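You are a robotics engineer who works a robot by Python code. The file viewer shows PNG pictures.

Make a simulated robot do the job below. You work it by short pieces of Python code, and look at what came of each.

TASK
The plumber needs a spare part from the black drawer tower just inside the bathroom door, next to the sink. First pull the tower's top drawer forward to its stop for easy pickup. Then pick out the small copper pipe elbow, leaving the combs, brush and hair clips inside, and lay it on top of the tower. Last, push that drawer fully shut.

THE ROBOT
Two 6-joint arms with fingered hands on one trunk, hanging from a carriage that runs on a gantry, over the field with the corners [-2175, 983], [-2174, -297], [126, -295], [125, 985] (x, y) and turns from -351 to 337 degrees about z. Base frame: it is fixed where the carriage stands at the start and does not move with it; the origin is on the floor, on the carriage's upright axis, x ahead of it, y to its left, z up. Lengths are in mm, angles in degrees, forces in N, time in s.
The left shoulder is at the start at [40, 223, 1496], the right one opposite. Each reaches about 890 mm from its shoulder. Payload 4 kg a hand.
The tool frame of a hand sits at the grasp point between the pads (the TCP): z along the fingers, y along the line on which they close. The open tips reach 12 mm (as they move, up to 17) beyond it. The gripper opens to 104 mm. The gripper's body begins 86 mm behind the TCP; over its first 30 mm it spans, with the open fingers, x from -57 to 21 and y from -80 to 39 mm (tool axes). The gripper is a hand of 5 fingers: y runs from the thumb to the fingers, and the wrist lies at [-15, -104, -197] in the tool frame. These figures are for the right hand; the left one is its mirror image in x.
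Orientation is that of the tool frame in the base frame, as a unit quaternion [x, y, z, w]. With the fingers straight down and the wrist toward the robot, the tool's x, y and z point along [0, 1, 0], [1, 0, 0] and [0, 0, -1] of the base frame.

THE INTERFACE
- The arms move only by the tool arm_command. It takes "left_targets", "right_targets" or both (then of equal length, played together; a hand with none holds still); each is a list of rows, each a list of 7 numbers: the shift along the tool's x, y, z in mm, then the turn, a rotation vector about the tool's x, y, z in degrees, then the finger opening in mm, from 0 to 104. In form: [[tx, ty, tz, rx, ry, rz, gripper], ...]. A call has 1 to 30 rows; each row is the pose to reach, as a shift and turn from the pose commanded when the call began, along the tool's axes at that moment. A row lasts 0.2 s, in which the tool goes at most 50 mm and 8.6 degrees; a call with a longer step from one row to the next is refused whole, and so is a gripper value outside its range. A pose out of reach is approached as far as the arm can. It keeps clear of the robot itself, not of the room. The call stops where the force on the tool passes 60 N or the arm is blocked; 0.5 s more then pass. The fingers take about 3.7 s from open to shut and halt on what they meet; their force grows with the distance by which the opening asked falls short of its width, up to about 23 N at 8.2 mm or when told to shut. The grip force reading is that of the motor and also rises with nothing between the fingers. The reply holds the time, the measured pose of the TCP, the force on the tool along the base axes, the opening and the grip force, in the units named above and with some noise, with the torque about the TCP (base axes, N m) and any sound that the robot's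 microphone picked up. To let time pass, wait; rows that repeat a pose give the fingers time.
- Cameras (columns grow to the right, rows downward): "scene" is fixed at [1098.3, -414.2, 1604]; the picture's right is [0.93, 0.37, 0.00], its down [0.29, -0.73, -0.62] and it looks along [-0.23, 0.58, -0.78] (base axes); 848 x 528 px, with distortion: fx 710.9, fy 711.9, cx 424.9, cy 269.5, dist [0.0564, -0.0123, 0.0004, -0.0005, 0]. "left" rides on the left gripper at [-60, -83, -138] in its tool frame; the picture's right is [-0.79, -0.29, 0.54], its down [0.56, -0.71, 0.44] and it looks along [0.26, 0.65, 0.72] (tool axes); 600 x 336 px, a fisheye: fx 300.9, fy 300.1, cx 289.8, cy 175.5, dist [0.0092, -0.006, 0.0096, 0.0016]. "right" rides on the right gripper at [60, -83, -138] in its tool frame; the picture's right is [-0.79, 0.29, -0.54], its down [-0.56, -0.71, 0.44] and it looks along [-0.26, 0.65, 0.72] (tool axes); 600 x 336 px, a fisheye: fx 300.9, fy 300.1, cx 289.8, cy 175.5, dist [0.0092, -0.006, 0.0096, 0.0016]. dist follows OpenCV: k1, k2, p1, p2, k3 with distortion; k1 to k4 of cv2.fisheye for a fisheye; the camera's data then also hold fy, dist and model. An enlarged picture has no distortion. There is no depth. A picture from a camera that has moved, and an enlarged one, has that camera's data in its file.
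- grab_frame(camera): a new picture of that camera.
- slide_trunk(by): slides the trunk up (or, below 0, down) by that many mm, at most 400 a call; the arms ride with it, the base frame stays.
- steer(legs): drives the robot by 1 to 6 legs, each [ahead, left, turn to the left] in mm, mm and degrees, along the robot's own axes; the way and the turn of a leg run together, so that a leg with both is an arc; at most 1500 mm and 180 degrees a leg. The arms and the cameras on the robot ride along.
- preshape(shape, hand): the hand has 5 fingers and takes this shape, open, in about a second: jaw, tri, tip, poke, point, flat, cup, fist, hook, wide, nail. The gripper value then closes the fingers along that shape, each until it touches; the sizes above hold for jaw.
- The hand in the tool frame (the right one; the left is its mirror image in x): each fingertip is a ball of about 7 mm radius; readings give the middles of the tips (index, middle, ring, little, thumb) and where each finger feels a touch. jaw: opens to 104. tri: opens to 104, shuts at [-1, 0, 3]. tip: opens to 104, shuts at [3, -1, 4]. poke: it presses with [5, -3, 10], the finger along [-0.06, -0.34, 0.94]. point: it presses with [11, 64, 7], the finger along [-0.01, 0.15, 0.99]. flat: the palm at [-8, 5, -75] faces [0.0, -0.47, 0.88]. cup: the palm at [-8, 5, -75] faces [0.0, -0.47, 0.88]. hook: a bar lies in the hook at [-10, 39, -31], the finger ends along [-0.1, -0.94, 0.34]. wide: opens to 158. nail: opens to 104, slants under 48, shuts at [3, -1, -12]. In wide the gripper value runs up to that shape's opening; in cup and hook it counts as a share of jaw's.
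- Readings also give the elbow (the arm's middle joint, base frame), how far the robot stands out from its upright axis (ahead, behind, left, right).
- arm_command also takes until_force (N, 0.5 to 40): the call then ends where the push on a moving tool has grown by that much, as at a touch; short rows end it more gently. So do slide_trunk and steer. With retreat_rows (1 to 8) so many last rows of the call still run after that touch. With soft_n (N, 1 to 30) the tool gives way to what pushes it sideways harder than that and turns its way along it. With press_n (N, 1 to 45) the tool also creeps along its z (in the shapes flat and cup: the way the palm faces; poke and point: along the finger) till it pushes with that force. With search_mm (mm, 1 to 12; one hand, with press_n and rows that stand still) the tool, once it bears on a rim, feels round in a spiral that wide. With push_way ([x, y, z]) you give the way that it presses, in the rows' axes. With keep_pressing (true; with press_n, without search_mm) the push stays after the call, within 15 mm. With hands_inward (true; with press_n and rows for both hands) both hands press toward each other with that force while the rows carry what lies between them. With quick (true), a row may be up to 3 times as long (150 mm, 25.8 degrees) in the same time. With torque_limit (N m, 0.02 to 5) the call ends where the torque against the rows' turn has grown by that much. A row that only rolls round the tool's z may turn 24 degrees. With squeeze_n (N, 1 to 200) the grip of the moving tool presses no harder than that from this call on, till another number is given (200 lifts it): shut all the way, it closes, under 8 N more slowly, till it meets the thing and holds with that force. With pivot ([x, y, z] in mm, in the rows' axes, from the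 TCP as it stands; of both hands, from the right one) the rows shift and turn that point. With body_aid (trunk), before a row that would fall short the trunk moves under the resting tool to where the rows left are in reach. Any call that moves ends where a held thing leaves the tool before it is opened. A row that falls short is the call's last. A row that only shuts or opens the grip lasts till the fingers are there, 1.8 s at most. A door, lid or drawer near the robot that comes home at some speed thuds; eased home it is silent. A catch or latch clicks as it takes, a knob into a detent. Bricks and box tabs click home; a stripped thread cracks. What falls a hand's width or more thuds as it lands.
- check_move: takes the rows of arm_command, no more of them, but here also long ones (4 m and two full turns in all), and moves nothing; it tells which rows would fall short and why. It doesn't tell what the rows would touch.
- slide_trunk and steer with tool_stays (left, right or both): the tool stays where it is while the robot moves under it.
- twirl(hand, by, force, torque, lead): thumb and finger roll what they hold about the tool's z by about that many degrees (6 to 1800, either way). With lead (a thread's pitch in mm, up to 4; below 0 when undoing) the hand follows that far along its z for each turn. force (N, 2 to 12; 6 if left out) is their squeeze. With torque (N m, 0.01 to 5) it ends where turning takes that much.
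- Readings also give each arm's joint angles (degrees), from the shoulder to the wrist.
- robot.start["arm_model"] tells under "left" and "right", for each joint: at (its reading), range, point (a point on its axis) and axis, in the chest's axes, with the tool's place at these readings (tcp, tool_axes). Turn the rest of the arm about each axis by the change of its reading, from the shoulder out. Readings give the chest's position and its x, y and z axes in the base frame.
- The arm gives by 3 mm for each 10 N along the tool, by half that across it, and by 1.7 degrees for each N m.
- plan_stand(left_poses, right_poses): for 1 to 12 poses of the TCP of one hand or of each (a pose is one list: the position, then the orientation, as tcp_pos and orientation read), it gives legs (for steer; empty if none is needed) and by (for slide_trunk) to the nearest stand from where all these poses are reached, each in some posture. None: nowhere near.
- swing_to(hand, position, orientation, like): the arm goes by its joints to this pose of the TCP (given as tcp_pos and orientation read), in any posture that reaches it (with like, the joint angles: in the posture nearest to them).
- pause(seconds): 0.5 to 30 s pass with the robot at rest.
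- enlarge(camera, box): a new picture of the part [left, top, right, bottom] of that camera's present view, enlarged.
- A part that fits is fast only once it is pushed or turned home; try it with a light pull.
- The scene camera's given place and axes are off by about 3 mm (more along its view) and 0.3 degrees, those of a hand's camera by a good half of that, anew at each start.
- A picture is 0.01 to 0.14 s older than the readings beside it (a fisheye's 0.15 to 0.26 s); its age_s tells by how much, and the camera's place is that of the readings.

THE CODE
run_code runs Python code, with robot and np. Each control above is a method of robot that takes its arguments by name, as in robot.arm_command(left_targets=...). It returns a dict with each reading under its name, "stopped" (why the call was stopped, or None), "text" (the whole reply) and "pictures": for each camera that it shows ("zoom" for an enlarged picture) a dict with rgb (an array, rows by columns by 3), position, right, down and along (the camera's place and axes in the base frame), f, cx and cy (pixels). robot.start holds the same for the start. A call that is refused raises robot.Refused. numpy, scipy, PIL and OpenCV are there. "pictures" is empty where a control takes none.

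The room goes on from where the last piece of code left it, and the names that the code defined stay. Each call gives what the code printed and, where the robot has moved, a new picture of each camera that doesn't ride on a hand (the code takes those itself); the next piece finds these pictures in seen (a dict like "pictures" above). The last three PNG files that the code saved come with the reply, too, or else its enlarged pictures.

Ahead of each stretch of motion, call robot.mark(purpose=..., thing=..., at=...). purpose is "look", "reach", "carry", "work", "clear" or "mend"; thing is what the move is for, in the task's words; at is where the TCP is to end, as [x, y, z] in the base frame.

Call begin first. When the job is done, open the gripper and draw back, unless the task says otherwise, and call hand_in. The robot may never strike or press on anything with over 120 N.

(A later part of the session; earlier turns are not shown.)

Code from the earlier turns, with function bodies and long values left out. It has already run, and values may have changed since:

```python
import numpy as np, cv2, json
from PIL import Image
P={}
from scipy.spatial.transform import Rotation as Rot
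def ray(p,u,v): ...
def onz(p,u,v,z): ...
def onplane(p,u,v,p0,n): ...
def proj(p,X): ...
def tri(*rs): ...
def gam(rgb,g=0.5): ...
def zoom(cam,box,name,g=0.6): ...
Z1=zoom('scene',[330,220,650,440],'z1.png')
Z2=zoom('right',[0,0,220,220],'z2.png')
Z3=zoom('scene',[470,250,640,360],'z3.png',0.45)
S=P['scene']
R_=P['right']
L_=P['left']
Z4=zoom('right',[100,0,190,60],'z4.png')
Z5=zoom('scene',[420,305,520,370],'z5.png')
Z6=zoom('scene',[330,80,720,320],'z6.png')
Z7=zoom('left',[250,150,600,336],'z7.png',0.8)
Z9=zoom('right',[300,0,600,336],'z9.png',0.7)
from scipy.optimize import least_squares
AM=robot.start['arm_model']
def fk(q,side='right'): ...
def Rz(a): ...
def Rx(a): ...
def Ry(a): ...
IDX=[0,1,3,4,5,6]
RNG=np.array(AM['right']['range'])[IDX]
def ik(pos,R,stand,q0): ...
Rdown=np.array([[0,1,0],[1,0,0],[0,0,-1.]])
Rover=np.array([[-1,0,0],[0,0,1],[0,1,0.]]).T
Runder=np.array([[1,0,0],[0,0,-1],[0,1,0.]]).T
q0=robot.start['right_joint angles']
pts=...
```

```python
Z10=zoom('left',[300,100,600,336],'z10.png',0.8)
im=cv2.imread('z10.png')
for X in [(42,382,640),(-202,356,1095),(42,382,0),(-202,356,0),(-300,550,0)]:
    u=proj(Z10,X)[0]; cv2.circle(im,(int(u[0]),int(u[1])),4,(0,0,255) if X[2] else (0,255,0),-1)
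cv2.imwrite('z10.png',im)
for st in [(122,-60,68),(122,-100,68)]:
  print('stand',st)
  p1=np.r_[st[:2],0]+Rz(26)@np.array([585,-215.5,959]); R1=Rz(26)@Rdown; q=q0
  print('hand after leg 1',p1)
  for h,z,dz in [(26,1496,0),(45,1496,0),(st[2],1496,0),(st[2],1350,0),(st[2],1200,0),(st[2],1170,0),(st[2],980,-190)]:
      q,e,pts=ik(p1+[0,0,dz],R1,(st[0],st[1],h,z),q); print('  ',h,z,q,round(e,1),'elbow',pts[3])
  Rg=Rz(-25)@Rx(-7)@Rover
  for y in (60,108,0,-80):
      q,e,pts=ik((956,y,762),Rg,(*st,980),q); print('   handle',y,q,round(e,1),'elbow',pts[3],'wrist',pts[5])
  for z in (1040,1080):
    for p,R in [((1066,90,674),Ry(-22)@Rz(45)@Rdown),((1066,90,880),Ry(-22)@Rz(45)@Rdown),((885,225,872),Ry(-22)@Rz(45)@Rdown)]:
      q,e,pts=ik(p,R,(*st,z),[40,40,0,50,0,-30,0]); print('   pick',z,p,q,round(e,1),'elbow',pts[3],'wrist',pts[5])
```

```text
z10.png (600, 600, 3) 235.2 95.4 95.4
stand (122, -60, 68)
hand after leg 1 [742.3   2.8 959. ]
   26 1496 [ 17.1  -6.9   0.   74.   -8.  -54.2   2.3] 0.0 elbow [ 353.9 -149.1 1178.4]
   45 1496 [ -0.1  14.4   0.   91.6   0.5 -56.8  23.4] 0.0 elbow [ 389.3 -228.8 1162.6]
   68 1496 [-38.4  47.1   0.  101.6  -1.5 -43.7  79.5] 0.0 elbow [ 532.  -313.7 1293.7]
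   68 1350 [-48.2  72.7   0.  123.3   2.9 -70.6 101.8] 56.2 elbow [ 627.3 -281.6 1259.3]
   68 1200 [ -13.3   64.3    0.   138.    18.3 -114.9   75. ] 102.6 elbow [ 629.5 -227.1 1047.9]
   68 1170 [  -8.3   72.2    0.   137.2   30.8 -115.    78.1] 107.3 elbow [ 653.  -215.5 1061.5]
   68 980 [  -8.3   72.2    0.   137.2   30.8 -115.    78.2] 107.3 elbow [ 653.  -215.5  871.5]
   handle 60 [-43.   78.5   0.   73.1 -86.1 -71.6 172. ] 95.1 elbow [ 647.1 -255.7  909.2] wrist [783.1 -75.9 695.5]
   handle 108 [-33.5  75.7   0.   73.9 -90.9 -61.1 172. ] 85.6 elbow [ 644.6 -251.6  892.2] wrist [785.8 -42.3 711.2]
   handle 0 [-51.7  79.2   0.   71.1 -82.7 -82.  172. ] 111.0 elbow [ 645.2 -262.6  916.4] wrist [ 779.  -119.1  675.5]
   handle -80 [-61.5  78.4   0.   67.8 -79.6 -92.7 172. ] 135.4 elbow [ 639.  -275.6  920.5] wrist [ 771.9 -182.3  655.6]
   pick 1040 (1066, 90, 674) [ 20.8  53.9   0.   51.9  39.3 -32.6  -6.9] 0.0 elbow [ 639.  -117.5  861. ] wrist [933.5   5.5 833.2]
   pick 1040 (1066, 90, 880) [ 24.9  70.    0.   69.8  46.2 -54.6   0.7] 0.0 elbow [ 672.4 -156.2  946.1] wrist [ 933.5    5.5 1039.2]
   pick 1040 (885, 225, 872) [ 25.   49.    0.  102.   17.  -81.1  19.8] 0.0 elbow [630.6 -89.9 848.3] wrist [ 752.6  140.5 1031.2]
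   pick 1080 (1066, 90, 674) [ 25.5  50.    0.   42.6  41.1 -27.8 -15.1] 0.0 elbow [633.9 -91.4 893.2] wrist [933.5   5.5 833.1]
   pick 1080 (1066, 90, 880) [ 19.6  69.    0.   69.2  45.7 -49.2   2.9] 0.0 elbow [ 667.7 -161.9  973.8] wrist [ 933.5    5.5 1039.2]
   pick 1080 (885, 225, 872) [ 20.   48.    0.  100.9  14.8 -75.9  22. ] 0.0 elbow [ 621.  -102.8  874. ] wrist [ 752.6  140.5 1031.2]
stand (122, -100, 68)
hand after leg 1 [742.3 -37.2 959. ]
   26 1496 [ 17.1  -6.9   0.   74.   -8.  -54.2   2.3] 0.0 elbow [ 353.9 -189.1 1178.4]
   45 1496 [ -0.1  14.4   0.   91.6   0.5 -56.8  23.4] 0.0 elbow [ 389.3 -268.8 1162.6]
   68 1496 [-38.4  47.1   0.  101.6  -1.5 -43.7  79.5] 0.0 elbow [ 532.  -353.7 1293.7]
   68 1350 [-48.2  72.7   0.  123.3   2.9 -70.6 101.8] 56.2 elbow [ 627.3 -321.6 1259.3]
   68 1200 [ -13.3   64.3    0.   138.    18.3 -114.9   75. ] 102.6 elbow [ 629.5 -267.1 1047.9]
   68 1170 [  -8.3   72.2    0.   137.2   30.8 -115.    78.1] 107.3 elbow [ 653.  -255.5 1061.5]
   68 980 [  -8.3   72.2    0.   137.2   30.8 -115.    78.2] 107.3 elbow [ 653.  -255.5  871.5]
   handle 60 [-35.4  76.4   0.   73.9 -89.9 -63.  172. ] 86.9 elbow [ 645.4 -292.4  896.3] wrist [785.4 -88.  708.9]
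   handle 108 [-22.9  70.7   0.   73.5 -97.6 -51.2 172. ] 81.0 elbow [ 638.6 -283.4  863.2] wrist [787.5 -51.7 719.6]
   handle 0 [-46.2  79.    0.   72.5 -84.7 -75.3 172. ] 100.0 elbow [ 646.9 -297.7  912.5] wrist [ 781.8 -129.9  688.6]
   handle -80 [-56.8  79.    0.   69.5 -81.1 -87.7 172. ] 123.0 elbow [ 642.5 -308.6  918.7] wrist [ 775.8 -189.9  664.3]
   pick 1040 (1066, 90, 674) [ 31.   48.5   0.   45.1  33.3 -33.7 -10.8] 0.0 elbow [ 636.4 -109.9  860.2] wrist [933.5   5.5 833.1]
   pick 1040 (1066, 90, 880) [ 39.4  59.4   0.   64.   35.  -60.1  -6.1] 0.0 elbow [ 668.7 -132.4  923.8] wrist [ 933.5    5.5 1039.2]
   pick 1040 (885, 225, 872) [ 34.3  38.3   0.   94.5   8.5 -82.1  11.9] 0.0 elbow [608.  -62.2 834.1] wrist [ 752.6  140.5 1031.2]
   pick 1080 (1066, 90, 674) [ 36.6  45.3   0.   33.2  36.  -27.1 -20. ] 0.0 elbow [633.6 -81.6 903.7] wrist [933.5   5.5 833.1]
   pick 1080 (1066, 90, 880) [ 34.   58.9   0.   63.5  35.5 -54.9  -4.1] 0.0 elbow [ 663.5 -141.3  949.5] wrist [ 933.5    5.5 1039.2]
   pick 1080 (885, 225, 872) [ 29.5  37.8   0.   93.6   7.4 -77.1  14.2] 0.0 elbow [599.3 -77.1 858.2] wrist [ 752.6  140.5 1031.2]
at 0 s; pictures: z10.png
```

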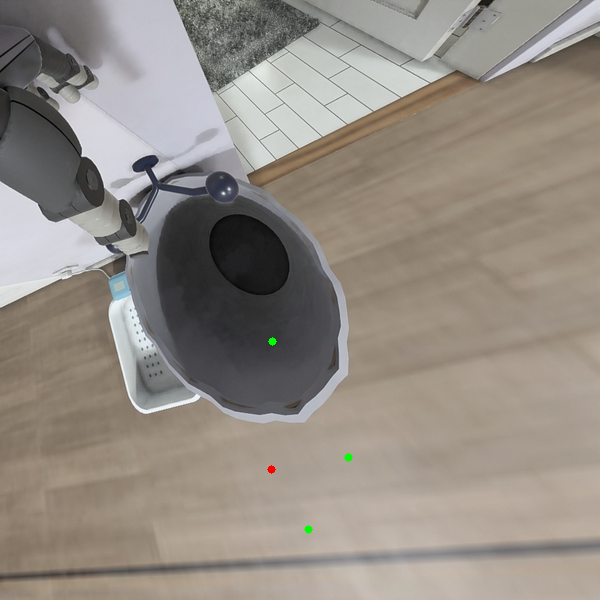

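```python
from scipy.spatial.transform import Slerp
def slerp(Ra,Rb,s): return Ra@Rot.from_rotvec(s*Rot.from_matrix(Ra.T@Rb).as_rotvec()).as_matrix()
st=(122,-50,66)
p1=np.r_[st[:2],0]+Rz(26)@np.array([585,-215.5,959]); R1=Rz(26)@Rdown
Rg=Rz(-25)@Rx(-7)@Rover
qa,e,_=ik(p1,R1,(*st,1496),[-38,47,0,100,0,-44,80]); print(qa,e)
for s,p in [(0.4,(850,15,959)),(0.5,(850,15,959)),(0.5,(870,15,959)),(0.4,(880,15,959))]:
    q=qa; print(s,p)
    for z in (1496,1400,1300,1197):
        q,e,pts=ik(p,slerp(R1,Rg,s),(*st,z),q); print('  ',z,q,round(e,1),'elbow',pts[3],'wrist',pts[5])
    for t in (0.33,0.66,1):
        pp=(1-t)*np.array([p[0],p[1],762])+t*np.array([950,60,762])
        q,e,pts=ik(pp,slerp(R1,Rg,s+(1-s)*t),(*st,1000),q); print('   t',t,q,round(e,1))
for y in (108,50,0,-50,-100):
      q,e,pts=ik((956,y,762),Rg,(*st,1000),q); print('   handle',y,q,round(e,1),'elbow',pts[3],'wrist',pts[5])
```

```text
[-34.   44.1   0.  101.4   0.3 -45.5  72.3] 4.3359492739778863e-13
0.4 (850, 15, 959)
   1496 [ -29.    49.9    0.    66.4 -102.2  -20.2  172. ] 28.5 elbow [ 549.5 -285.4 1287.6] wrist [ 699.3 -107.3 1081.6]
   1400 [-49.5  69.8   0.   80.9 -79.1 -32.8 172. ] 12.7 elbow [ 608.2 -300.2 1299.8] wrist [ 710.7 -121.6 1067.1]
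   1300 [-64.   83.5   0.   88.8 -63.9 -57.1 172. ] 60.2 elbow [ 645.6 -262.9 1255.8] wrist [ 696.6 -108.   990.7]
   1197 [-61.2  83.9   0.   95.9 -57.9 -72.5 164.2] 126.1 elbow [ 647.4 -259.3 1152.8] wrist [674.9 -73.4 904.4]
   t 0.33 [-57.   83.3   0.   85.4 -70.3 -70.5 172. ] 89.5
   t 0.66 [-50.4  81.1   0.   79.9 -78.8 -69.4 172. ] 73.6
   t 1 [-40.5  76.5   0.   74.3 -90.  -67.5 172. ] 94.9
0.5 (850, 15, 959)
   1496 [ -28.7   47.4    0.    65.8 -106.9  -27.5  172. ] 46.5 elbow [ 538.7 -285.  1277.1] wrist [ 683.7 -109.7 1065.2]
   1400 [-45.5  64.1   0.   79.2 -88.  -37.2 172. ] 26.6 elbow [ 589.8 -308.6 1273.2] wrist [ 697.5 -126.6 1045.8]
   1300 [-63.5  81.6   0.   88.3 -69.4 -61.4 172. ] 48.8 elbow [ 640.  -271.5 1250.4] wrist [ 690.9 -118.8  984.3]
   1197 [-63.7  84.3   0.   91.1 -66.4 -76.6 172. ] 109.6 elbow [ 647.8 -259.1 1154.7] wrist [686.1 -98.8 890.8]
   t 0.33 [-57.1  82.8   0.   84.8 -73.1 -73.3 172. ] 82.3
   t 0.66 [-50.3  80.8   0.   79.6 -80.2 -70.7 172. ] 74.4
   t 1 [-40.5  76.5   0.   74.3 -90.  -67.5 172. ] 94.9
0.5 (870, 15, 959)
   1496 [-21.3  40.4   0.   65.2  47.8  27.5  10. ] 0.0 elbow [ 518.6 -256.1 1241. ] wrist [ 741.5 -151.6 1034.9]
   1400 [-45.2  67.7   0.   92.7 102.6  38.  -18.8] 0.0 elbow [ 603.7 -298.9 1286.4] wrist [ 741.5 -151.6 1034.9]
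   1300 [-66.   91.3   0.   98.4 116.   67.8  -8.5] 43.9 elbow [ 664.2 -226.3 1275.5] wrist [ 744.5 -147.   974. ]
   1197 [-66.   93.    0.   96.7 112.4  80.8  -3.8] 111.0 elbow [ 667.5 -217.9 1176.6] wrist [ 760.4 -139.2  878.3]
   t 0.33 [-65.   92.1   0.   88.1 101.8  80.4   5.3] 64.9
   t 0.66 [-61.8  91.2   0.   84.5  96.9  80.7   6.5] 16.8
   t 1 [-66.   96.6   0.   81.4 100.2  88.1   7.3] 33.1
0.4 (880, 15, 959)
   1496 [-24.7  49.    0.   75.5  88.2  16.  -21. ] 0.0 elbow [ 552.1 -270.8 1278.3] wrist [ 752.1 -134.9 1064.8]
   1400 [-49.4  78.6   0.   94.6 123.1  36.8 -25. ] 0.0 elbow [ 637.2 -270.5 1332.9] wrist [ 752.1 -134.9 1064.8]
   1300 [-66.   96.2   0.   98.  126.8  63.6 -10. ] 60.2 elbow [ 673.3 -201.  1287.5] wrist [ 750.2 -127.4  984.2]
   1197 [-60.9  98.5   0.  104.2 134.8  79.  -18.8] 128.9 elbow [ 676.9 -188.5 1195.3] wrist [727.1 -83.8 896.2]
   t 0.33 [-63.6  92.3   0.   86.9 103.   75.2   6.8] 77.5
   t 0.66 [-61.2  91.3   0.   84.1  97.6  78.5   7.3] 23.1
   t 1 [-14.   57.5   0.   59.5  41.3  64.1  27.5] 0.0
   handle 108 [-2.1 52.2  0.  54.6 29.9 59.5 31. ] 0.0 elbow [ 599.4 -194.2  788. ] wrist [881.5 -87.3 682.4]
   handle 50 [-12.8  57.3   0.   56.2  39.6  65.7  30. ] 0.0 elbow [ 601.9 -232.7  812.2] wrist [ 881.5 -145.3  682.4]
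   handle 0 [-20.4  60.4   0.   54.5  45.3  72.2  31.2] 0.0 elbow [ 602.8 -254.   830.2] wrist [ 881.5 -195.3  682.4]
   handle -50 [-24.7  61.5   0.   49.4  47.6  78.8  34.9] 0.0 elbow [ 601.5 -264.8  838.3] wrist [ 881.5 -245.3  682.4]
   handle -100 [-22.9  60.2   0.   38.5  44.5  85.6  42.3] 0.0 elbow [ 599.1 -260.8  830.8] wrist [ 881.5 -295.3  682.4]
at 0 s; pictures: none, as the robot has not moved
```

```python
st=(122,-60,65)
p1=np.r_[st[:2],0]+Rz(26)@np.array([585,-215.5,959]); R1=Rz(26)@Rdown
Rg=Rz(-22)@Rx(-16)@Rover
qa,e,_=ik(p1,R1,(*st,1496),[-38,47,0,100,0,-44,80]); print(p1,qa,e)
for s,p in [(0.7,(860,25,975)),(0.8,(860,25,1015))]:
    q=qa; print(s,p)
    for t in np.linspace(0.1,1,10):
        q,e,pts=ik((1-t)*p1+t*np.array(p),slerp(R1,Rg,s*t),(*st,1496),q); print('   a',round(t,1),q,round(e,1))
    for z in (1400,1330,1050+p[2]-762):
        q,e,pts=ik(p,slerp(R1,Rg,s),(*st,z),q); print('  ',z,q,round(e,1),'elbow',pts[3],'wrist',pts[5])
    for t in (0.33,0.66,1):
        pp=(1-t)*np.array([p[0],p[1],762])+t*np.array([945,70,762])
        q,e,pts=ik(pp,slerp(R1,Rg,s+(1-s)*t),(*st,1050),q); print('   t',t,q,round(e,1))
for y in (108,50,0,-50,-100):
      q,e,pts=ik((956,y,762),Rg,(*st,1050),q); print('   handle',y,q,round(e,1),'elbow',pts[3],'wrist',pts[5])
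# left hand's sweep in the first leg, against the wall at x=470
for s in np.linspace(0,1,6):
    c=np.array([118*s,-61*s,0]); print(round(s,1),[ (c+Rz(26*s)@np.array(v))[:2] for v in [(456,214,0),(456,299,0),(330,455,0)]])
```

```text
[742.3   2.8 959. ] [-31.8  42.6   0.  101.3   1.  -46.4  68.9] 2.6139563655749603e-13
0.7 (860, 25, 975)
   a 0.1 [-33.5  43.3   0.   98.2  -5.7 -37.6  74.4] 0.0
   a 0.2 [-34.6  43.8   0.   93.7 -15.6 -28.6  83.2] 0.0
   a 0.3 [-34.9  44.9   0.   86.9 -34.2 -19.4 101.5] 0.0
   a 0.4 [-34.7  49.6   0.   77.9 -74.  -13.3 145.2] 0.0
   a 0.5 [-33.4  52.1   0.   73.8 -99.7 -15.3 172. ] 3.5
   a 0.6 [ -32.    50.9    0.    72.6 -102.9  -18.8  172. ] 17.7
   a 0.7 [ -30.5   49.8    0.    71.2 -106.1  -22.1  172. ] 32.2
   a 0.8 [ -28.9   48.7    0.    69.7 -109.2  -25.4  172. ] 46.8
   a 0.9 [ -27.3   47.7    0.    68.  -112.4  -28.7  172. ] 61.6
   a 1.0 [ -25.6   46.8    0.    66.1 -115.6  -31.9  172. ] 76.6
   1400 [-39.5  62.    0.   78.  -98.9 -39.4 172. ] 53.7 elbow [ 582.8 -318.4 1256.2] wrist [ 699.6 -127.2 1041. ]
   1330 [-54.1  77.    0.   84.5 -83.4 -54.2 172. ] 46.4 elbow [ 626.  -300.2 1260.2] wrist [ 705.4 -129.5 1013.1]
   1263 [-58.7  82.9   0.   86.5 -77.3 -66.4 172. ] 64.1 elbow [ 641.8 -281.  1215.1] wrist [ 706.  -118.9  957.8]
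   t 0.33 [-52.7  81.4   0.   82.8 -81.9 -62.2 172. ] 63.9
   t 0.66 [-45.3  78.6   0.   79.2 -87.9 -57.6 172. ] 75.9
   t 1 [-35.2  73.4   0.   75.2 -96.5 -52.5 172. ] 97.0
0.8 (860, 25, 1015)
   a 0.1 [-34.5  44.    0.   98.6  -7.  -36.8  76.3] 0.0
   a 0.2 [-36.4  45.4   0.   94.  -20.  -27.2  88.9] 0.0
   a 0.3 [-37.5  48.3   0.   86.4 -46.4 -18.2 116.9] 0.0
   a 0.4 [-37.7  53.6   0.   79.3 -83.8 -16.5 158.7] 0.0
   a 0.5 [-36.7  54.5   0.   76.8 -98.1 -20.2 172. ] 7.6
   a 0.6 [ -35.6   53.5    0.    75.8 -101.4  -24.3  172. ] 22.5
   a 0.7 [ -34.3   52.6    0.    74.7 -104.6  -28.3  172. ] 37.5
   a 0.8 [ -32.9   51.8    0.    73.3 -107.9  -32.1  172. ] 52.7
   a 0.9 [ -31.4   51.1    0.    71.7 -111.3  -35.8  172. ] 68.1
   a 1.0 [ -29.8   50.4    0.    70.  -114.6  -39.5  172. ] 83.5
   1400 [-45.   67.1   0.   80.5 -97.  -50.  172. ] 61.7 elbow [ 597.5 -318.2 1284.1] wrist [ 699.5 -135.2 1054.6]
   1330 [-57.5  80.3   0.   84.9 -83.8 -65.8 172. ] 57.6 elbow [ 634.6 -290.9 1273.3] wrist [ 705.1 -132.9 1015.4]
   1303 [-58.9  82.4   0.   85.4 -81.7 -70.3 172. ] 62.8 elbow [ 640.1 -283.5 1253.5] wrist [ 706.5 -128.1  992.7]
   t 0.33 [-52.6  80.8   0.   82.1 -85.  -64.9 172. ] 68.2
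   t 0.66 [-44.9  78.    0.   78.9 -89.7 -58.9 172. ] 80.0
   t 1 [-35.2  73.4   0.   75.2 -96.5 -52.5 172. ] 97.0
   handle 108 [ -23.4   67.6    0.    73.6 -103.   -42.   172. ] 97.2 elbow [ 619.1 -274.4  917.7] wrist [775.2 -53.6 764.5]
   handle 50 [-38.2  74.8   0.   73.9 -94.2 -55.2 172. ] 103.6 elbow [ 628.6 -287.2  960.6] wrist [ 772.1 -101.6  756.9]
   handle 0 [-48.4  78.1   0.   72.7 -89.4 -65.6 172. ] 112.5 elbow [ 632.2 -290.2  980.1] wrist [ 768.1 -140.1  744.6]
   handle -50 [-56.   79.    0.   70.8 -86.7 -73.9 172. ] 124.0 elbow [ 631.3 -294.8  988.2] wrist [ 763.1 -179.   731.9]
   handle -100 [-62.4  78.9   0.   68.6 -84.9 -80.6 172. ] 137.0 elbow [ 628.  -301.4  992.4] wrist [ 757.4 -219.2  722.2]
0.0 [array([456., 214.]), array([456., 299.]), array([330., 455.])]
0.2 [array([458.3, 242.2]), array([450.6, 326.9]), array([311. , 470.8])]
0.4 [array([457.1, 268.4]), array([441.7, 352. ]), array([289.6, 482.7])]
0.6 [array([452.5, 292.1]), array([429.6, 374. ]), array([266.3, 490.4])]
0.8 [array([444.7, 313.2]), array([414.5, 392.6]), array([241.3, 493.7])]
1.0 [array([434. , 331.2]), array([396.8, 407.6]), array([215.1, 492.6])]
at 0 s; pictures: none, as the robot has not moved
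```

```python
LAST={}
def show(r,keys=('t','stopped','right_tcp_pos','right_orientation','right_force','right_moment','right_width','right_finger_force','right_joint angles','right_elbow')):
    LAST['r']=r
    for k in keys: print(k,r.get(k))
def pose(r): return np.array(r['right_tcp_pos'],float),Rot.from_quat(r['right_orientation']).as_matrix()
def stand(r):
    c=r['chest position']; a=r['chest axes'][0]; return (c[0],c[1],float(np.degrees(np.arctan2(a[1],a[0]))),c[2])
robot.mark(purpose='reach',thing="tower's top drawer handle",at=[742,3,959])
r=robot.steer(legs=[[105,-86.6,26]]); print(r['text']); LAST['r']=r
```

```text
t: 1.8
left_tcp_pos: [358.8, 322.6, 1169.5]
left_orientation: [0.529, 0.849, 0.0, 0.0]
left_force: [0.2, 0.9, 0.5]
left_moment: [0.02, -0.03, 0.02]
left_width: 103.6
left_finger_force: 0.0
left_shape: jaw
left_fingertips: [[-10.4, 57.6, 3.5], [10.0, 59.3, 3.1], [30.7, 59.2, 0.3], [54.8, 55.2, -18.1], [0.4, -58.6, 1.5]]
left_joint angles: [-56.5, 137.7, 0.0, 142.9, -2.9, -55.5, 139.4]
left_elbow: [162.5, 466.3, 1613.1]
right_tcp_pos: [740.1, 3.6, 959.4]
right_orientation: [0.529, 0.849, -0.001, 0.001]
right_force: [-0.2, -0.1, 0.4]
right_moment: [0.01, 0.01, -0.01]
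right_width: 103.5
right_finger_force: 0.0
right_shape: jaw
right_fingertips: [[10.9, 58.3, 2.9], [-10.4, 59.0, 4.0], [-31.2, 58.6, -0.4], [-54.8, 55.1, -18.3], [-0.2, -59.3, 2.3]]
right_joint angles: [17.0, -7.0, 0.0, 74.3, -8.1, -54.4, 2.3]
right_elbow: [354.4, -147.9, 1182.2]
trunk travel left (down, up): [-749.0, 51.0]
robot x, y, heading: [119.3, -59.5, 26.2]
stands out: [660.0, 94.0, 534.0, 285.0]
chest position: [122.6, -59.6, 1495.3]
chest axes: [[0.8979, 0.4402, -0.0001], [-0.4402, 0.8979, 0.0001], [0.0001, 0.0, 1.0]]
at 2 s; pictures: scene
```

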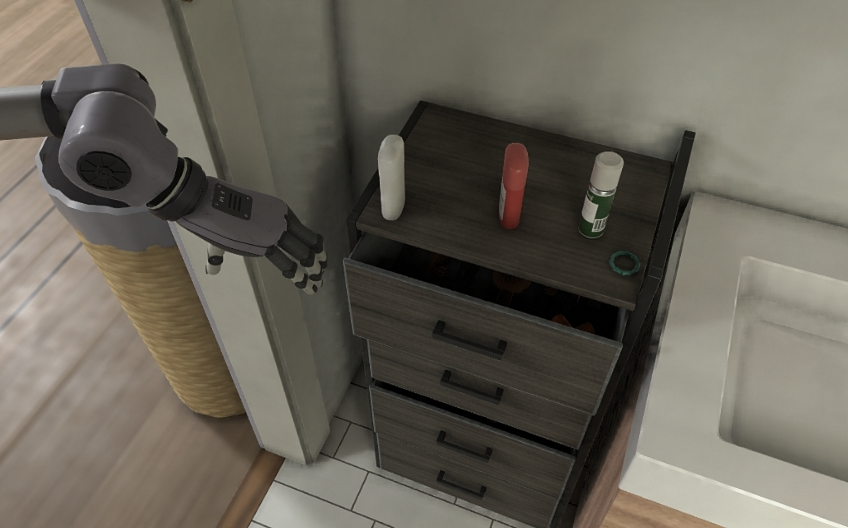

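```python
r1=LAST['r']
RA=robot.grab_frame(camera='right')['pictures']['right']; Image.fromarray(gam(RA['rgb'],.7)).resize((1200,672),Image.LANCZOS).save('right.png')
print(proj(RA,[(1085,245,675),(956,108,763)]))
W1=zoom('scene',[0,40,360,310],'w1.png',0.7)
im=cv2.imread('w1.png')
p,R=pose(r1); s_=stand(r1); q=r1['right_joint angles']; pts=fk(q)[2]@Rz(s_[2]).T+[s_[0],s_[1],s_[3]]
ax6=Rz(s_[2])@np.array(AM['right']['axis'][5])
for X,c in [(p,(0,0,255)),(pts[5],(0,255,0)),(pts[5]+50*ax6,(0,255,255)),(pts[5]-50*ax6,(0,255,255)),(pts[6],(255,0,0)),(p+R@[60,-83,-138],(255,0,255))]+[(p+R@np.array(t),(255,255,0)) for t in r1['right_fingertips']]:
    u=proj(W1,X)[0]; cv2.circle(im,(int(u[0]),int(u[1])),3,c,-1)
cv2.imwrite('w1.png',im); print(pts[5], (pts[5]-W1['position'])@W1['along'])
```

```text
[[248.6  96. ]
 [264.7 145.2]]
w1.png (527, 848, 3) 1395.9 850.5 447.3
[ 654.9  -54.7 1156.6] 659.7915690755766
at 2 s; pictures: right.png, w1.png
```

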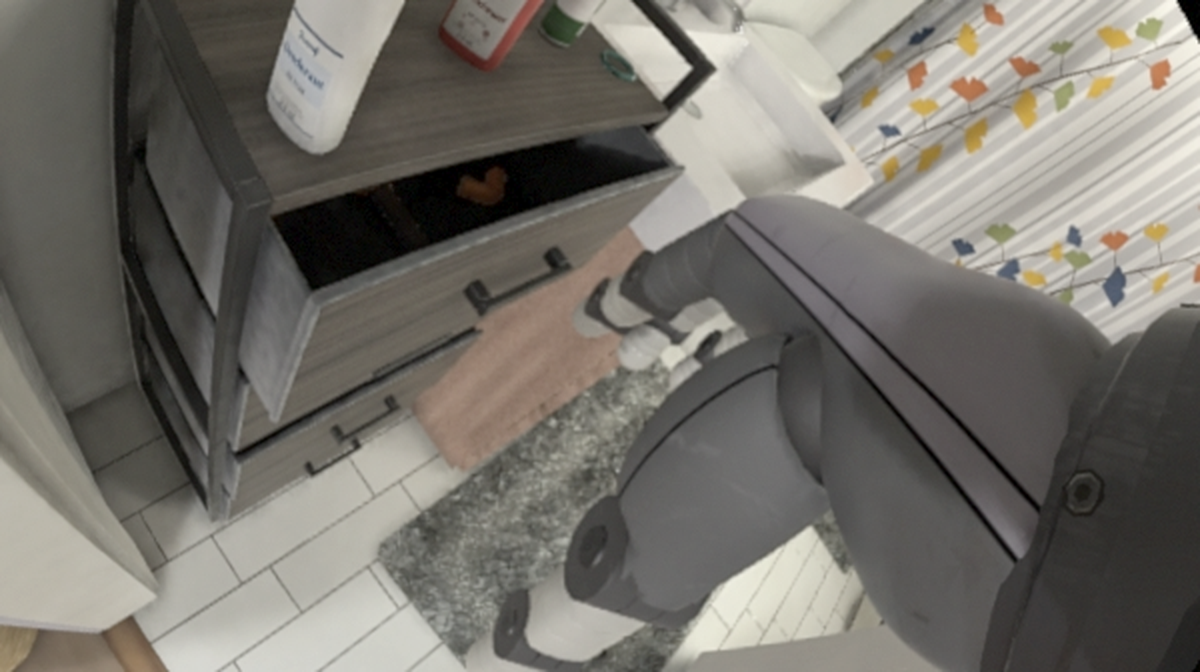

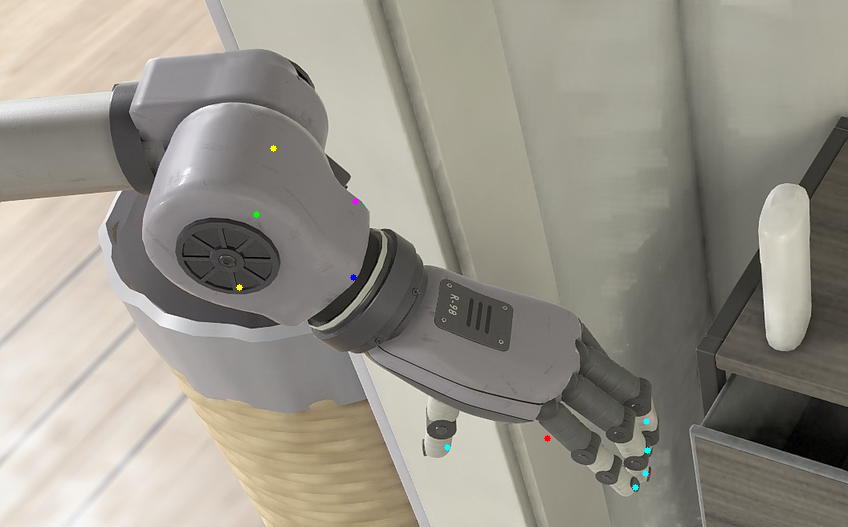

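```python
E1=zoom('right',[216,68,266,118],'e1.png',0.5)
E2=zoom('scene',[535,295,615,345],'e2.png',0.5)
E3=zoom('right',[130,0,370,170],'e3.png',0.5)
```

```text
e1.png (600, 600, 3) 2238.2 682.3 944.8
e2.png (527, 848, 3) 7507.7 -1156.9 -267.8
e3.png (600, 600, 3) 611.6 410.8 531.8
at 2 s; pictures: e1.png, e2.png, e3.png
```

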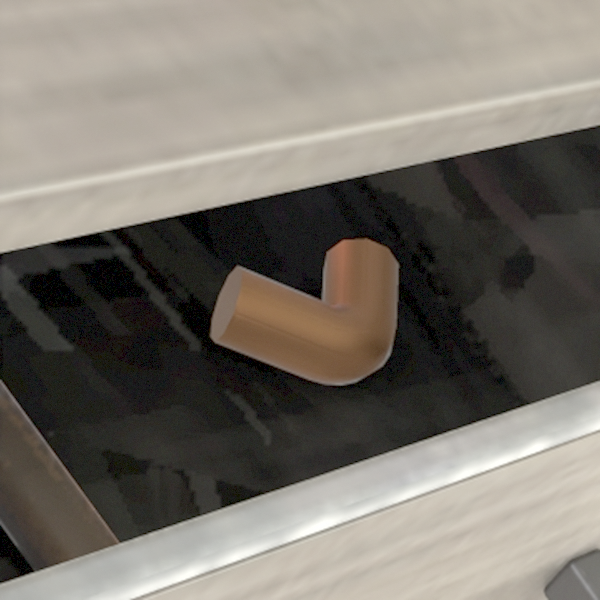

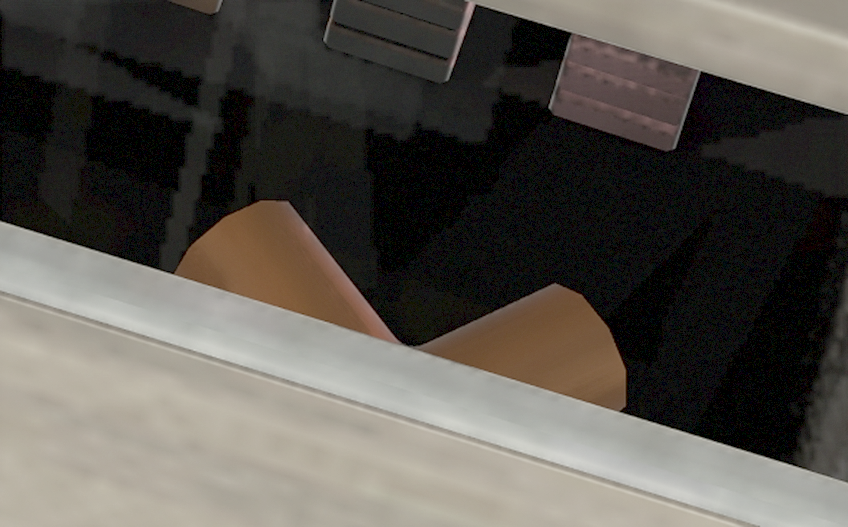

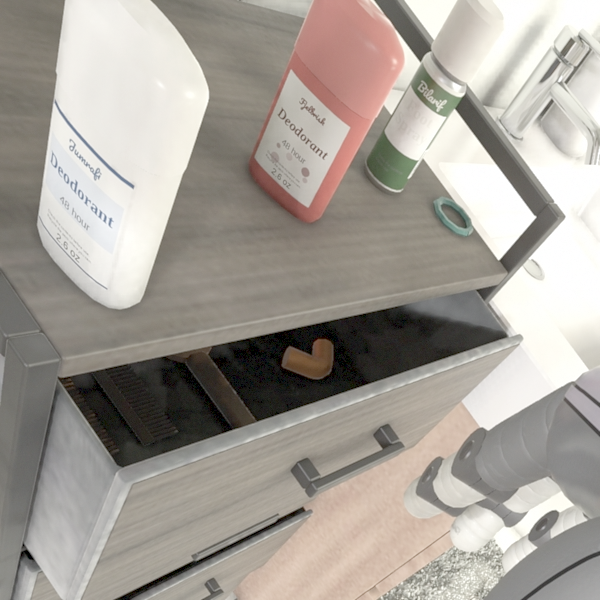

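```python
def linedist(o,d,p,a):
    n=np.cross(d,a); return abs((p-o)@n)/np.linalg.norm(n)
def circdist(o,d,c,a,r):
    u=np.cross(a,[0,0,1.]);u/=np.linalg.norm(u); th=np.linspace(0,2*np.pi,1440)
    X=c+r*(np.outer(np.cos(th),u)+np.outer(np.sin(th),np.cross(u,a)))
    return np.linalg.norm(np.cross(X-o,d),axis=1).min()
def elbow_res(v,obs):
    c=v[:3]; aL=np.array([np.cos(np.radians(v[3])),np.sin(np.radians(v[3])),0]); aR=Rz(-90)@aL; LL,LR,r=v[4:7]; out=[]
    for p,kind,uv in obs:
        o,d=ray(p,*uv)
        out.append({'sL':lambda:linedist(o,d,c,aL)-r,'sR':lambda:linedist(o,d,c,aR)-r,'c':lambda:np.linalg.norm(np.cross(c-o,d))-r,
          'eL':lambda:circdist(o,d,c+LL*aL,aL,r),'eR':lambda:circdist(o,d,c+LR*aR,aR,r)}[kind]())
    return np.array(out)
obs=[(E1,'sL',(245,268)),(E1,'sL',(318,299)),(E1,'sL',(220,344)),(E1,'sL',(305,378)),(E1,'eL',(211,325)),(E1,'eL',(226,279)),(E1,'eL',(237,303)),
(E1,'sR',(324,275)),(E1,'sR',(399,275)),(E1,'sR',(397,320)),(E1,'c',(345,385)),(E1,'c',(382,366)),(E1,'eR',(345,239)),(E1,'eR',(368,239)),(E1,'eR',(389,249)),
(E2,'sL',(300,216)),(E2,'sL',(390,333)),(E2,'sR',(430,341)),(E2,'sR',(545,288)),(E2,'eL',(193,242)),(E2,'eL',(226,215)),(E2,'eL',(262,200)),(E2,'eR',(582,294)),(E2,'eR',(609,327)),(E2,'eR',(626,371))]
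s=least_squares(elbow_res,[1082,232,672,135,36,36,11],args=(obs,),diff_step=1e-4); EL0=s.x; print(EL0,s.fun)
print('handle',tri(ray(Z5,117,228),ray(E3,306,487)),tri(ray(Z5,682,410),ray(E3,404,444)),'TR',tri(ray(Z1,741,300),ray(E3,522,337)),'rail',tri(ray(Z6,712,422),ray(E3,558,211)))
robot.mark(purpose='reach',thing="tower's top drawer handle",at=[740,4,959])
r=robot.steer(legs=[[0,0,39.5]],tool_stays='right'); print(r['text']); LAST['r']=r
```

```text
[1086.   243.8  665.4  138.2   38.9   36.     9.7] [ 1.3  1.4  0.9  0.7  0.7  0.9  0.1  1.   1.1  1.1 -1.7 -2.3  1.4  1.1
  1.2 -1.4 -1.2 -1.1 -0.9  0.2  0.6  1.3  1.6  1.   0.1]
handle (array([903.9, 111.1, 761. ]), [2.9, 2.9]) (array([1007.4,  107.8,  767.2]), [2.6, 2.6]) TR (array([1151.7,  136.4,  831.4]), [0.1, 0.1]) rail (array([1163.1,  193.5,  917.1]), [0.6, 0.6])
t: 7.9
left_tcp_pos: [62.9, 385.0, 1169.3]
left_orientation: [0.212, 0.977, -0.001, 0.0]
left_force: [0.0, -0.3, 0.5]
left_moment: [-0.01, -0.05, 0.0]
left_width: 103.6
left_finger_force: 0.0
left_shape: jaw
left_fingertips: [[-10.4, 57.6, 3.5], [10.0, 59.3, 3.1], [30.7, 59.2, 0.3], [54.8, 55.2, -18.1], [0.4, -58.6, 1.5]]
left_joint angles: [-56.5, 137.7, 0.0, 142.9, -2.9, -55.5, 139.4]
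left_elbow: [-178.9, 371.9, 1611.2]
right_tcp_pos: [740.0, 3.1, 959.5]
right_orientation: [0.528, 0.849, 0.002, 0.0]
right_force: [0.2, -0.3, -0.6]
right_moment: [0.01, 0.01, -0.01]
right_width: 103.5
right_finger_force: 0.1
right_shape: jaw
right_fingertips: [[10.9, 58.3, 2.9], [-10.4, 59.0, 4.0], [-31.2, 58.6, -0.4], [-54.8, 55.1, -18.3], [-0.2, -59.3, 2.3]]
right_joint angles: [-33.2, 43.4, 0.0, 101.6, 0.3, -45.7, 70.8]
right_elbow: [510.9, -314.9, 1269.2]
trunk travel left (down, up): [-749.0, 51.0]
robot x, y, heading: [121.9, -57.7, 65.6]
stands out: [457.0, 143.0, 534.0, 625.0]
chest position: [122.5, -59.5, 1495.4]
chest axes: [[0.414, 0.9103, 0.0001], [-0.9103, 0.414, 0.0001], [0.0001, -0.0001, 1.0]]
at 8 s; pictures: scene
```

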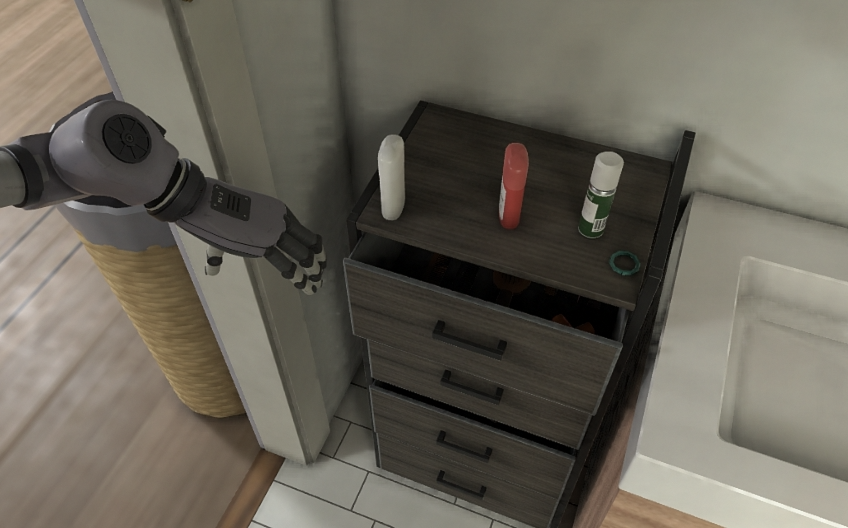

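```python
r=LAST['r']; ST=stand(r); st=ST[:3]; qa=np.array(r['right_joint angles']); p1,R1=pose(r)
def fkw(q,s_):
    p,R,pts=fk(q); C=Rz(s_[2]); o=np.array([s_[0],s_[1],s_[3]]); return C@p+o,C@R,pts@C.T+o
Rg=Rz(-22)@Rx(-16)@Rover
for s,p in [(0.7,(865,15,970)),(0.8,(865,15,1000))]:
    qb,e,_=ik(p,slerp(R1,Rg,s),ST,[-20,35,0,50,30,45,30]); print(s,p,qb,e)
    for t in np.linspace(0,1,6):
        pp,R,pts=fkw(qa+(qb-qa)*t,ST); print('    path',pp,'index',pp+R@[11,65,8])
    q=qb
    for z in (1400,1330,1050+p[2]-762):
        q,e,pts=ik(p,slerp(R1,Rg,s),(*st,z),q); print('  ',z,q,round(e,1),'elbow',pts[3],'wrist',pts[5])
    for t in (0.33,0.66,1):
        pp=(1-t)*np.array([p[0],p[1],762])+t*np.array([945,70,762])
        q,e,pts=ik(pp,slerp(R1,Rg,s+(1-s)*t),(*st,1050),q); print('   t',t,q,round(e,1))
for y in (108,50,0,-50,-100):
      q,e,pts=ik((956,y,762),Rg,(*st,1050),q); print('   handle',y,q,round(e,1),'elbow',pts[3],'wrist',pts[5])
LB=zoom('left',[300,0,600,336],'lb.png',0.8)
im=cv2.imread('lb.png')
for a in range(0,360,15):
    X=np.array([280+163*np.cos(np.radians(a)),292+163*np.sin(np.radians(a)),762]); u=proj(LB,X)[0]; cv2.circle(im,(int(u[0]),int(u[1])),1,(0,255,0),-1)
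pl=np.array(r['left_tcp_pos']);Rl=Rot.from_quat(r['left_orientation']).as_matrix()
for t in r['left_fingertips']+[[-80,-83,-138]]:
    X=pl+Rl@np.array(t); X[2]=762; u=proj(LB,X)[0]; cv2.circle(im,(int(u[0]),int(u[1])),2,(0,0,255),-1); print(np.hypot(X[0]-280,X[1]-292)-163)
cv2.imwrite('lb.png',cv2.resize(im,None,fx=1.6,fy=1.6))
```

```text
0.7 (865, 15, 970) [-8.7 35.4  0.  39.  15.4 53.  32.5] 1.9525487723847722e-13
    path [741.9   3.7 959.2] index [795.3  42.4 951.4]
    path [773.7  23.7 936.3] index [821.6  69.7 935.6]
    path [804.   36.2 927.2] index [846.4  86.3 937.1]
    path [831.2  39.5 931. ] index [867.7  90.1 953.8]
    path [852.7  32.5 946.1] index [882.2  80.  981.9]
    path [865.  15. 970.] index [ 885.7   56.7 1017.3]
   1400 [-35.4  54.1   0.   80.9  59.6  39.6   6.2] 0.0 elbow [ 557.5 -314.8 1217.9] wrist [ 757.9 -177.9 1006.6]
   1330 [-66.   87.7   0.   95.5 100.2  67.   -4.1] 3.2 elbow [ 654.8 -258.1 1296.7] wrist [ 758.8 -177.7 1002.2]
   1258 [-66.   88.9   0.   92.7  96.9  75.4   1.1] 49.1 elbow [ 657.8 -252.2 1227.6] wrist [ 777.6 -176.   938. ]
   t 0.33 [-64.9  91.    0.   88.9  95.4  75.1   3.9] 18.9
   t 0.66 [-66.   94.8   0.   85.9  96.8  76.9   5.4] 12.2
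   t 1 [-66.   97.6   0.   83.3  97.7  77.6   6.1] 45.1
0.8 (865, 15, 1000) [-5.8 35.9  0.  32.8 13.2 64.5 33.8] 5.4106758250502574e-12
    path [741.9   3.7 959.2] index [795.3  42.4 951.4]
    path [779.4  28.2 938.4] index [826.8  74.7 939.4]
    path [813.4  42.8 934.2] index [854.4  93.3 947.6]
    path [841.4  45.8 945. ] index [875.2  95.9 972.7]
    path [860.   36.3 968.2] index [ 884.8   81.8 1009.7]
    path [ 865.   15. 1000.] index [ 878.7   53.  1052.7]
   1400 [-34.5  53.6   0.   77.3  51.6  48.5  12.4] 0.0 elbow [ 556.6 -312.8 1214.7] wrist [ 768.1 -186.4 1008.5]
   1330 [-66.   86.4   0.   93.2  93.2  73.5  -1.2] 3.4 elbow [ 651.6 -264.4 1293.6] wrist [ 769.6 -186.2 1003.7]
   1288 [-66.   87.5   0.   91.3  91.9  78.6   1.8] 29.3 elbow [ 654.4 -259.  1254.2] wrist [ 782.4 -184.1  967.7]
   t 0.33 [-65.4  90.6   0.   88.4  93.1  77.8   3.8] 5.5
   t 0.66 [-66.   94.4   0.   85.7  95.6  78.1   5.2] 19.0
   t 1 [-66.   97.6   0.   83.3  97.7  77.6   6.1] 45.1
   handle 108 [-66.  103.    0.   83.9 103.7  75.2   5. ] 55.5 elbow [ 681.6 -178.4 1053.9] wrist [ 849.2 -108.3  787.5]
   handle 50 [-66.   95.7   0.   80.7  95.8  77.4   8.6] 46.4 elbow [ 671.8 -217.4 1036.3] wrist [ 852.  -162.   774.6]
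   handle 0 [-7.6 54.4  0.  39.4 22.7 71.5 43.4] 0.0 elbow [ 598.2 -228.   847.4] wrist [ 888.2 -208.1  716. ]
   handle -50 [-7.4 55.   0.  30.  21.8 79.9 47.6] 0.0 elbow [ 600.5 -227.8  850.2] wrist [ 888.2 -258.1  716. ]
   handle -100 [-3.4 55.   0.  16.4 18.5 89.1 52.6] 5.0 elbow [ 606.3 -215.3  851.2] wrist [ 881.7 -306.4  719.7]
lb.png (600, 600, 3) 139.9 299.8 299.8
68.68710555258383
88.9625086245625
109.2009674376381
132.17487165663596
82.01202174874797
16.30148636539772
at 8 s; pictures: lb.png
```

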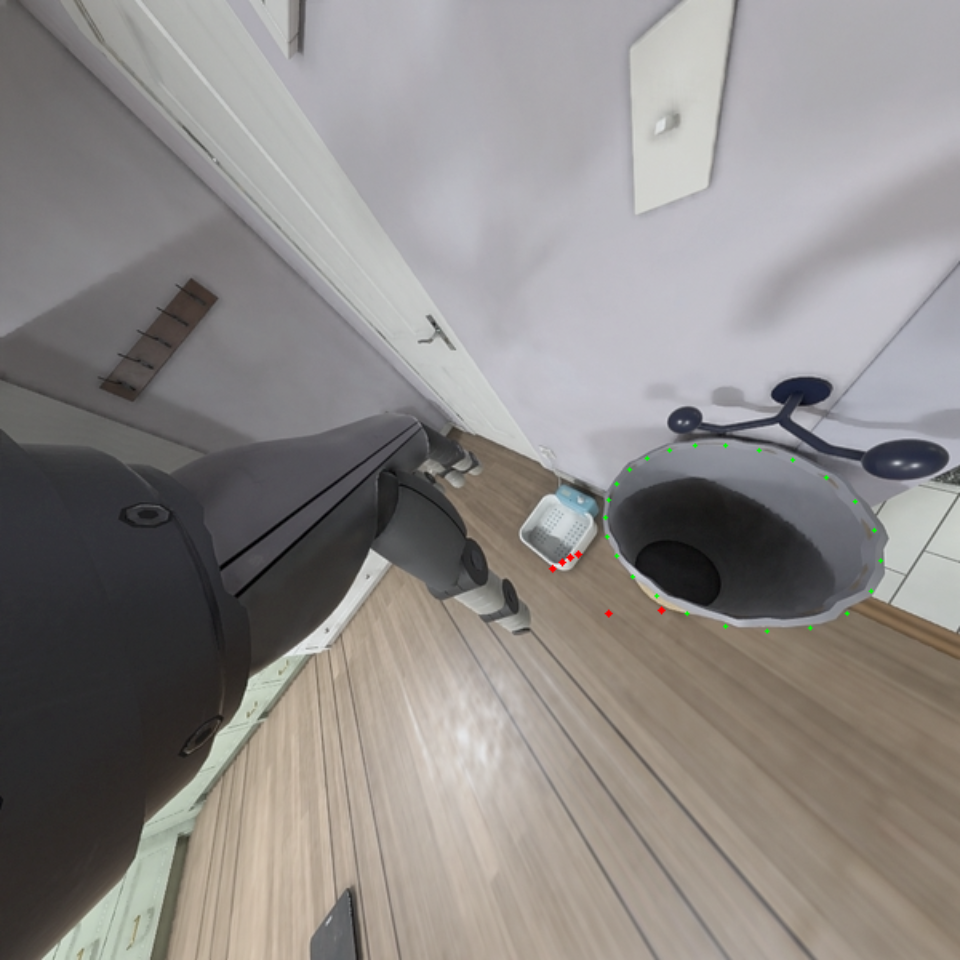

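```python
res=[]
for tilt in (16,24,32):
 for yaw in (22,32,42):
  R=Rz(-yaw)@Rx(-tilt)@Rover
  for x in (880,905,930):
    y=45
    qe,e,_=ik((x,y,762),R,(*st,1050),[-10,45,0,50,30,55,30])
    if e>1 or qe[0]<-35: continue
    for z in range(980,1220,15):
        qb,e,_=ik((x,y,z),R,ST,[0,35,0,35,10,55,30])
        if e<0.5 and qb[3]>25: res.append((z,tilt,yaw,x,qb,qe)); break
for a in sorted(res,key=lambda a:a[0])[:14]: print(*a)
```

```text
1070 16 42 930 [ 2.6 36.   0.  34.2 27.4 64.3 18.5] [-34.1  66.1   0.   86.9  83.6  57.9 -13.5]
1100 16 32 930 [ 5.7 39.6  0.  26.7 16.1 71.5 31.6] [-28.5  61.6   0.   76.1  61.1  55.8   7.3]
1115 16 22 905 [ 4.  41.6  0.  26.4  9.6 78.1 39. ] [-27.   59.7   0.   70.2  45.4  60.7  21.9]
1115 24 22 930 [ 4.9 44.8  0.  25.8  4.2 71.7 43.6] [-28.1  64.3   0.   68.6  44.9  54.3  26.4]
1145 16 22 930 [ 6.5 44.5  0.  25.3  8.7 77.  42.2] [-16.6  55.9   0.   58.6  33.4  61.3  31.8]
at 8 s; pictures: none, as the robot has not moved
```

```python
Rg=Rz(-23)@Rx(-15)@Rover
pi_=np.array([940,52,1200.])
qb,e,_=ik(pi_,Rg,ST,[-10,45,0,50,30,55,30]); print(qb,e)
ymax=0
for t in np.linspace(0,1,11):
    pp,R,pts=fkw(qa+(qb-qa)*t,ST); tip=pp+R@[11,65,8]; print('    path',pp,'index',tip); ymax=max(ymax,tip[1])
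assert e<1 and ymax<175
robot.mark(purpose='reach',thing="tower's top drawer handle",at=[940,52,765])
r=robot.swing_to(hand='right',position=pi_.tolist(),orientation=Rot.from_matrix(Rg).as_quat().tolist(),like=qb.tolist()); show(r)
assert r['stopped'] is None and np.linalg.norm(np.array(r['right_tcp_pos'])-pi_)<8
r=robot.slide_trunk(by=-400); show(r); print(r['chest position'],r['left_tcp_pos'],r['left_force'])
```

```text
[-8.9 52.3  0.  51.1 26.1 62.8 35.4] 3.4192070840069754e-13
    path [741.9   3.7 959.2] index [795.3  42.4 951.4]
    path [761.5  26.8 959.1] index [811.1  70.8 955.9]
    path [782.2  47.5 965.3] index [827.9  95.6 968. ]
    path [803.9  65.3 977.6] index [845.5 116.1 987.6]
    path [826.4  79.3 996.1] index [ 863.8  131.2 1014. ]
    path [ 849.3   89.  1020.2] index [ 882.   140.3 1046.7]
    path [ 871.8   93.5 1049.4] index [ 899.4  142.6 1084.6]
    path [ 893.1   92.4 1083.1] index [ 915.   137.6 1126.5]
    path [ 912.3   85.2 1120.2] index [ 927.6  125.2 1171. ]
    path [ 928.3   71.7 1159.6] index [ 936.2  105.4 1216.3]
    path [ 940.   52. 1200.] index [ 939.5   78.9 1260.7]
t 10.8
stopped None
right_tcp_pos [940.5, 52.5, 1198.5]
right_orientation [0.155, 0.778, 0.596, 0.122]
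right_force [-0.7, -0.5, 0.6]
right_moment [0.0, 0.02, 0.03]
right_width 103.6
right_finger_force 0.1
right_joint angles [-7.9, 52.0, 0.0, 49.7, 24.7, 63.3, 36.2]
right_elbow [589.9, -225.9, 1282.0]
t 16.2
stopped None
right_tcp_pos [938.1, 51.8, 801.0]
right_orientation [0.157, 0.779, 0.595, 0.122]
right_force [0.1, 0.0, -0.7]
right_moment [0.02, -0.03, 0.0]
right_width 103.6
right_finger_force 0.0
right_joint angles [-8.2, 52.1, 0.0, 50.1, 25.1, 63.1, 36.0]
right_elbow [590.6, -228.5, 883.4]
[121.7, -61.1, 1096.9] [62.7, 386.7, 769.0] [-0.7, 0.7, 0.1]
at 16 s; pictures: scene
```

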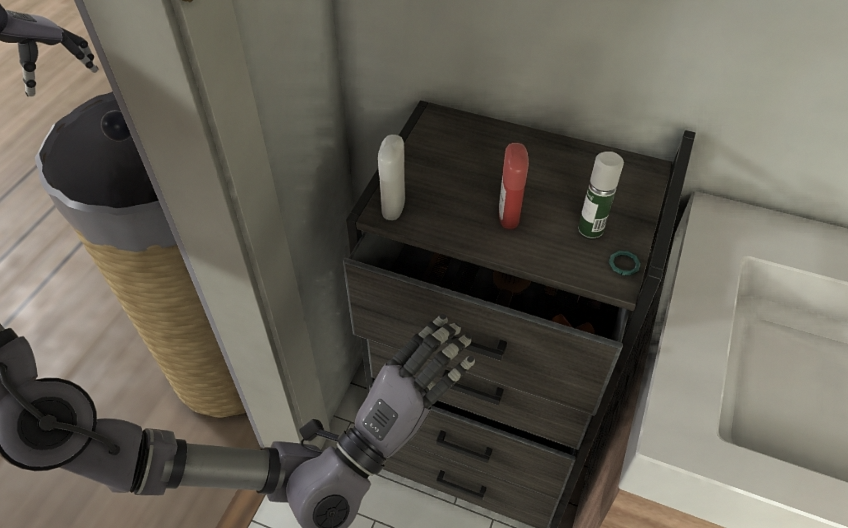

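```python
RB=robot.grab_frame(camera='right')['pictures']['right']; Image.fromarray(gam(RB['rgb'],.7)).resize((1200,672),Image.LANCZOS).save('right.png')
HP=[(905.1,103.7,769.1),(905.3,103,756.8),(1006.9,105,767.7),(1007.2,104.2,756.2),(904.9,127.7,768.4),(996.3,128.8,767.9)]
u=proj(RB,HP); print(u)
c=u.mean(0)
H1=zoom('right',[int(c[0]-70),int(c[1]-70),int(c[0]+70),int(c[1]+70)],'h1.png')
def overlay(name,p,X,col=(0,0,255),rad=2):
    im=cv2.imread(name)
    for u in proj(p,X): cv2.circle(im,(int(round(u[0])),int(round(u[1]))),rad,col,-1)
    cv2.imwrite(name,im)
overlay('h1.png',H1,HP); print(proj(H1,HP))
W2=zoom('scene',[0,290,500,528],'w2.png',0.7)
p,R=pose(LAST['r']); overlay('w2.png',W2,[p+R@np.array(t) for t in LAST['r']['right_fingertips']+[[60,-83,-138],[-15,-104,-197]]]+[LAST['r']['right_elbow']])
```

```text
[[172.6 238.4]
 [163.2 255.7]
 [269.1 300.2]
 [263.7 313. ]
 [157.9 232.9]
 [242.9 287.5]]
Traceback (most recent call last):
  File "code16", line 6, in <module>
    H1=zoom('right',[int(c[0]-70),int(c[1]-70),int(c[0]+70),int(c[1]+70)],'h1.png')
  File "code2", line 34, in zoom
    p=robot.enlarge(camera=cam,box=box)['pictures']['zoom']
      ~~~~~~~~~~~~~^^^^^^^^^^^^^^^^^^^^
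Refused: 341 is not a number from 0 to 336
at 16 s; pictures: right.png
```

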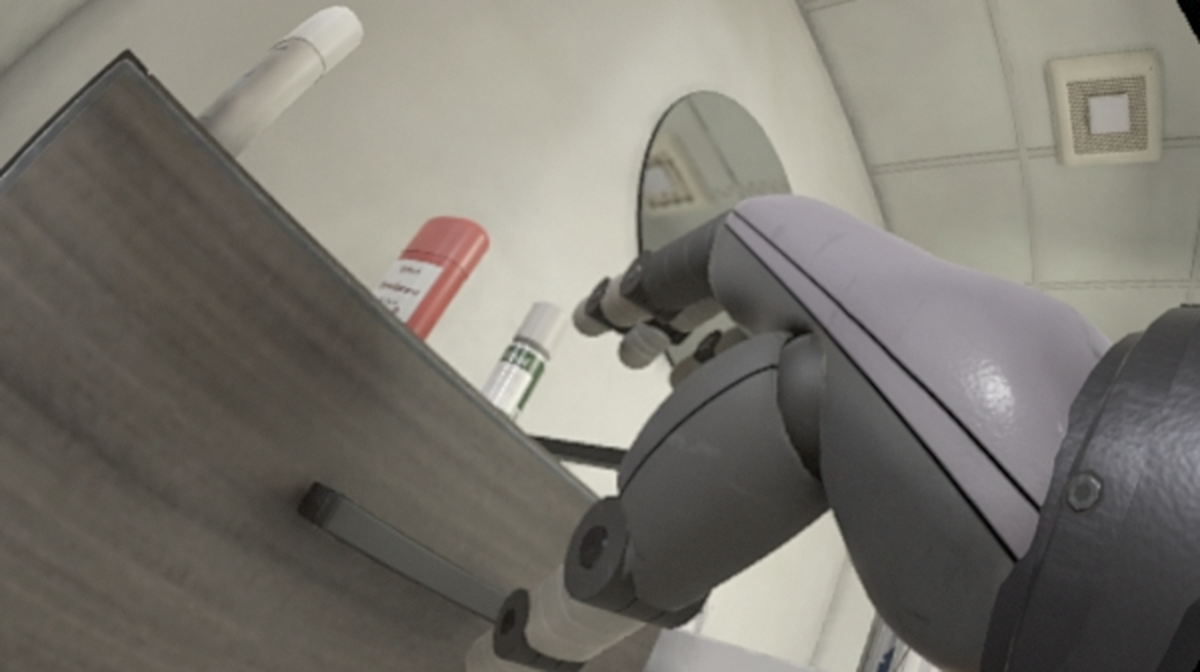

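```python
def overlay(name,p,X,col=(0,0,255),rad=2):
    im=cv2.imread(name)
    for u in proj(p,X): cv2.circle(im,(int(round(u[0])),int(round(u[1]))),rad,col,-1)
    cv2.imwrite(name,im)
H1=zoom('right',[140,205,270,335],'h1.png')
overlay('h1.png',H1,HP); print(proj(H1,HP))
W2=zoom('scene',[0,290,500,528],'w2.png',0.7)
p,R=pose(LAST['r']); overlay('w2.png',W2,[p+R@np.array(t) for t in LAST['r']['right_fingertips']+[[60,-83,-138],[-15,-104,-197]]]+[LAST['r']['right_elbow']])
```

```text
h1.png (600, 600, 3) 1095.4 667.6 -108.4
[[211.8 136.9]
 [165.7 210.6]
 [587.5 375. ]
 [565.4 432.1]
 [148.5 118.1]
 [487.  323.6]]
w2.png (527, 848, 3) 1225.1 718.5 62.9
at 16 s; pictures: h1.png, w2.png
```

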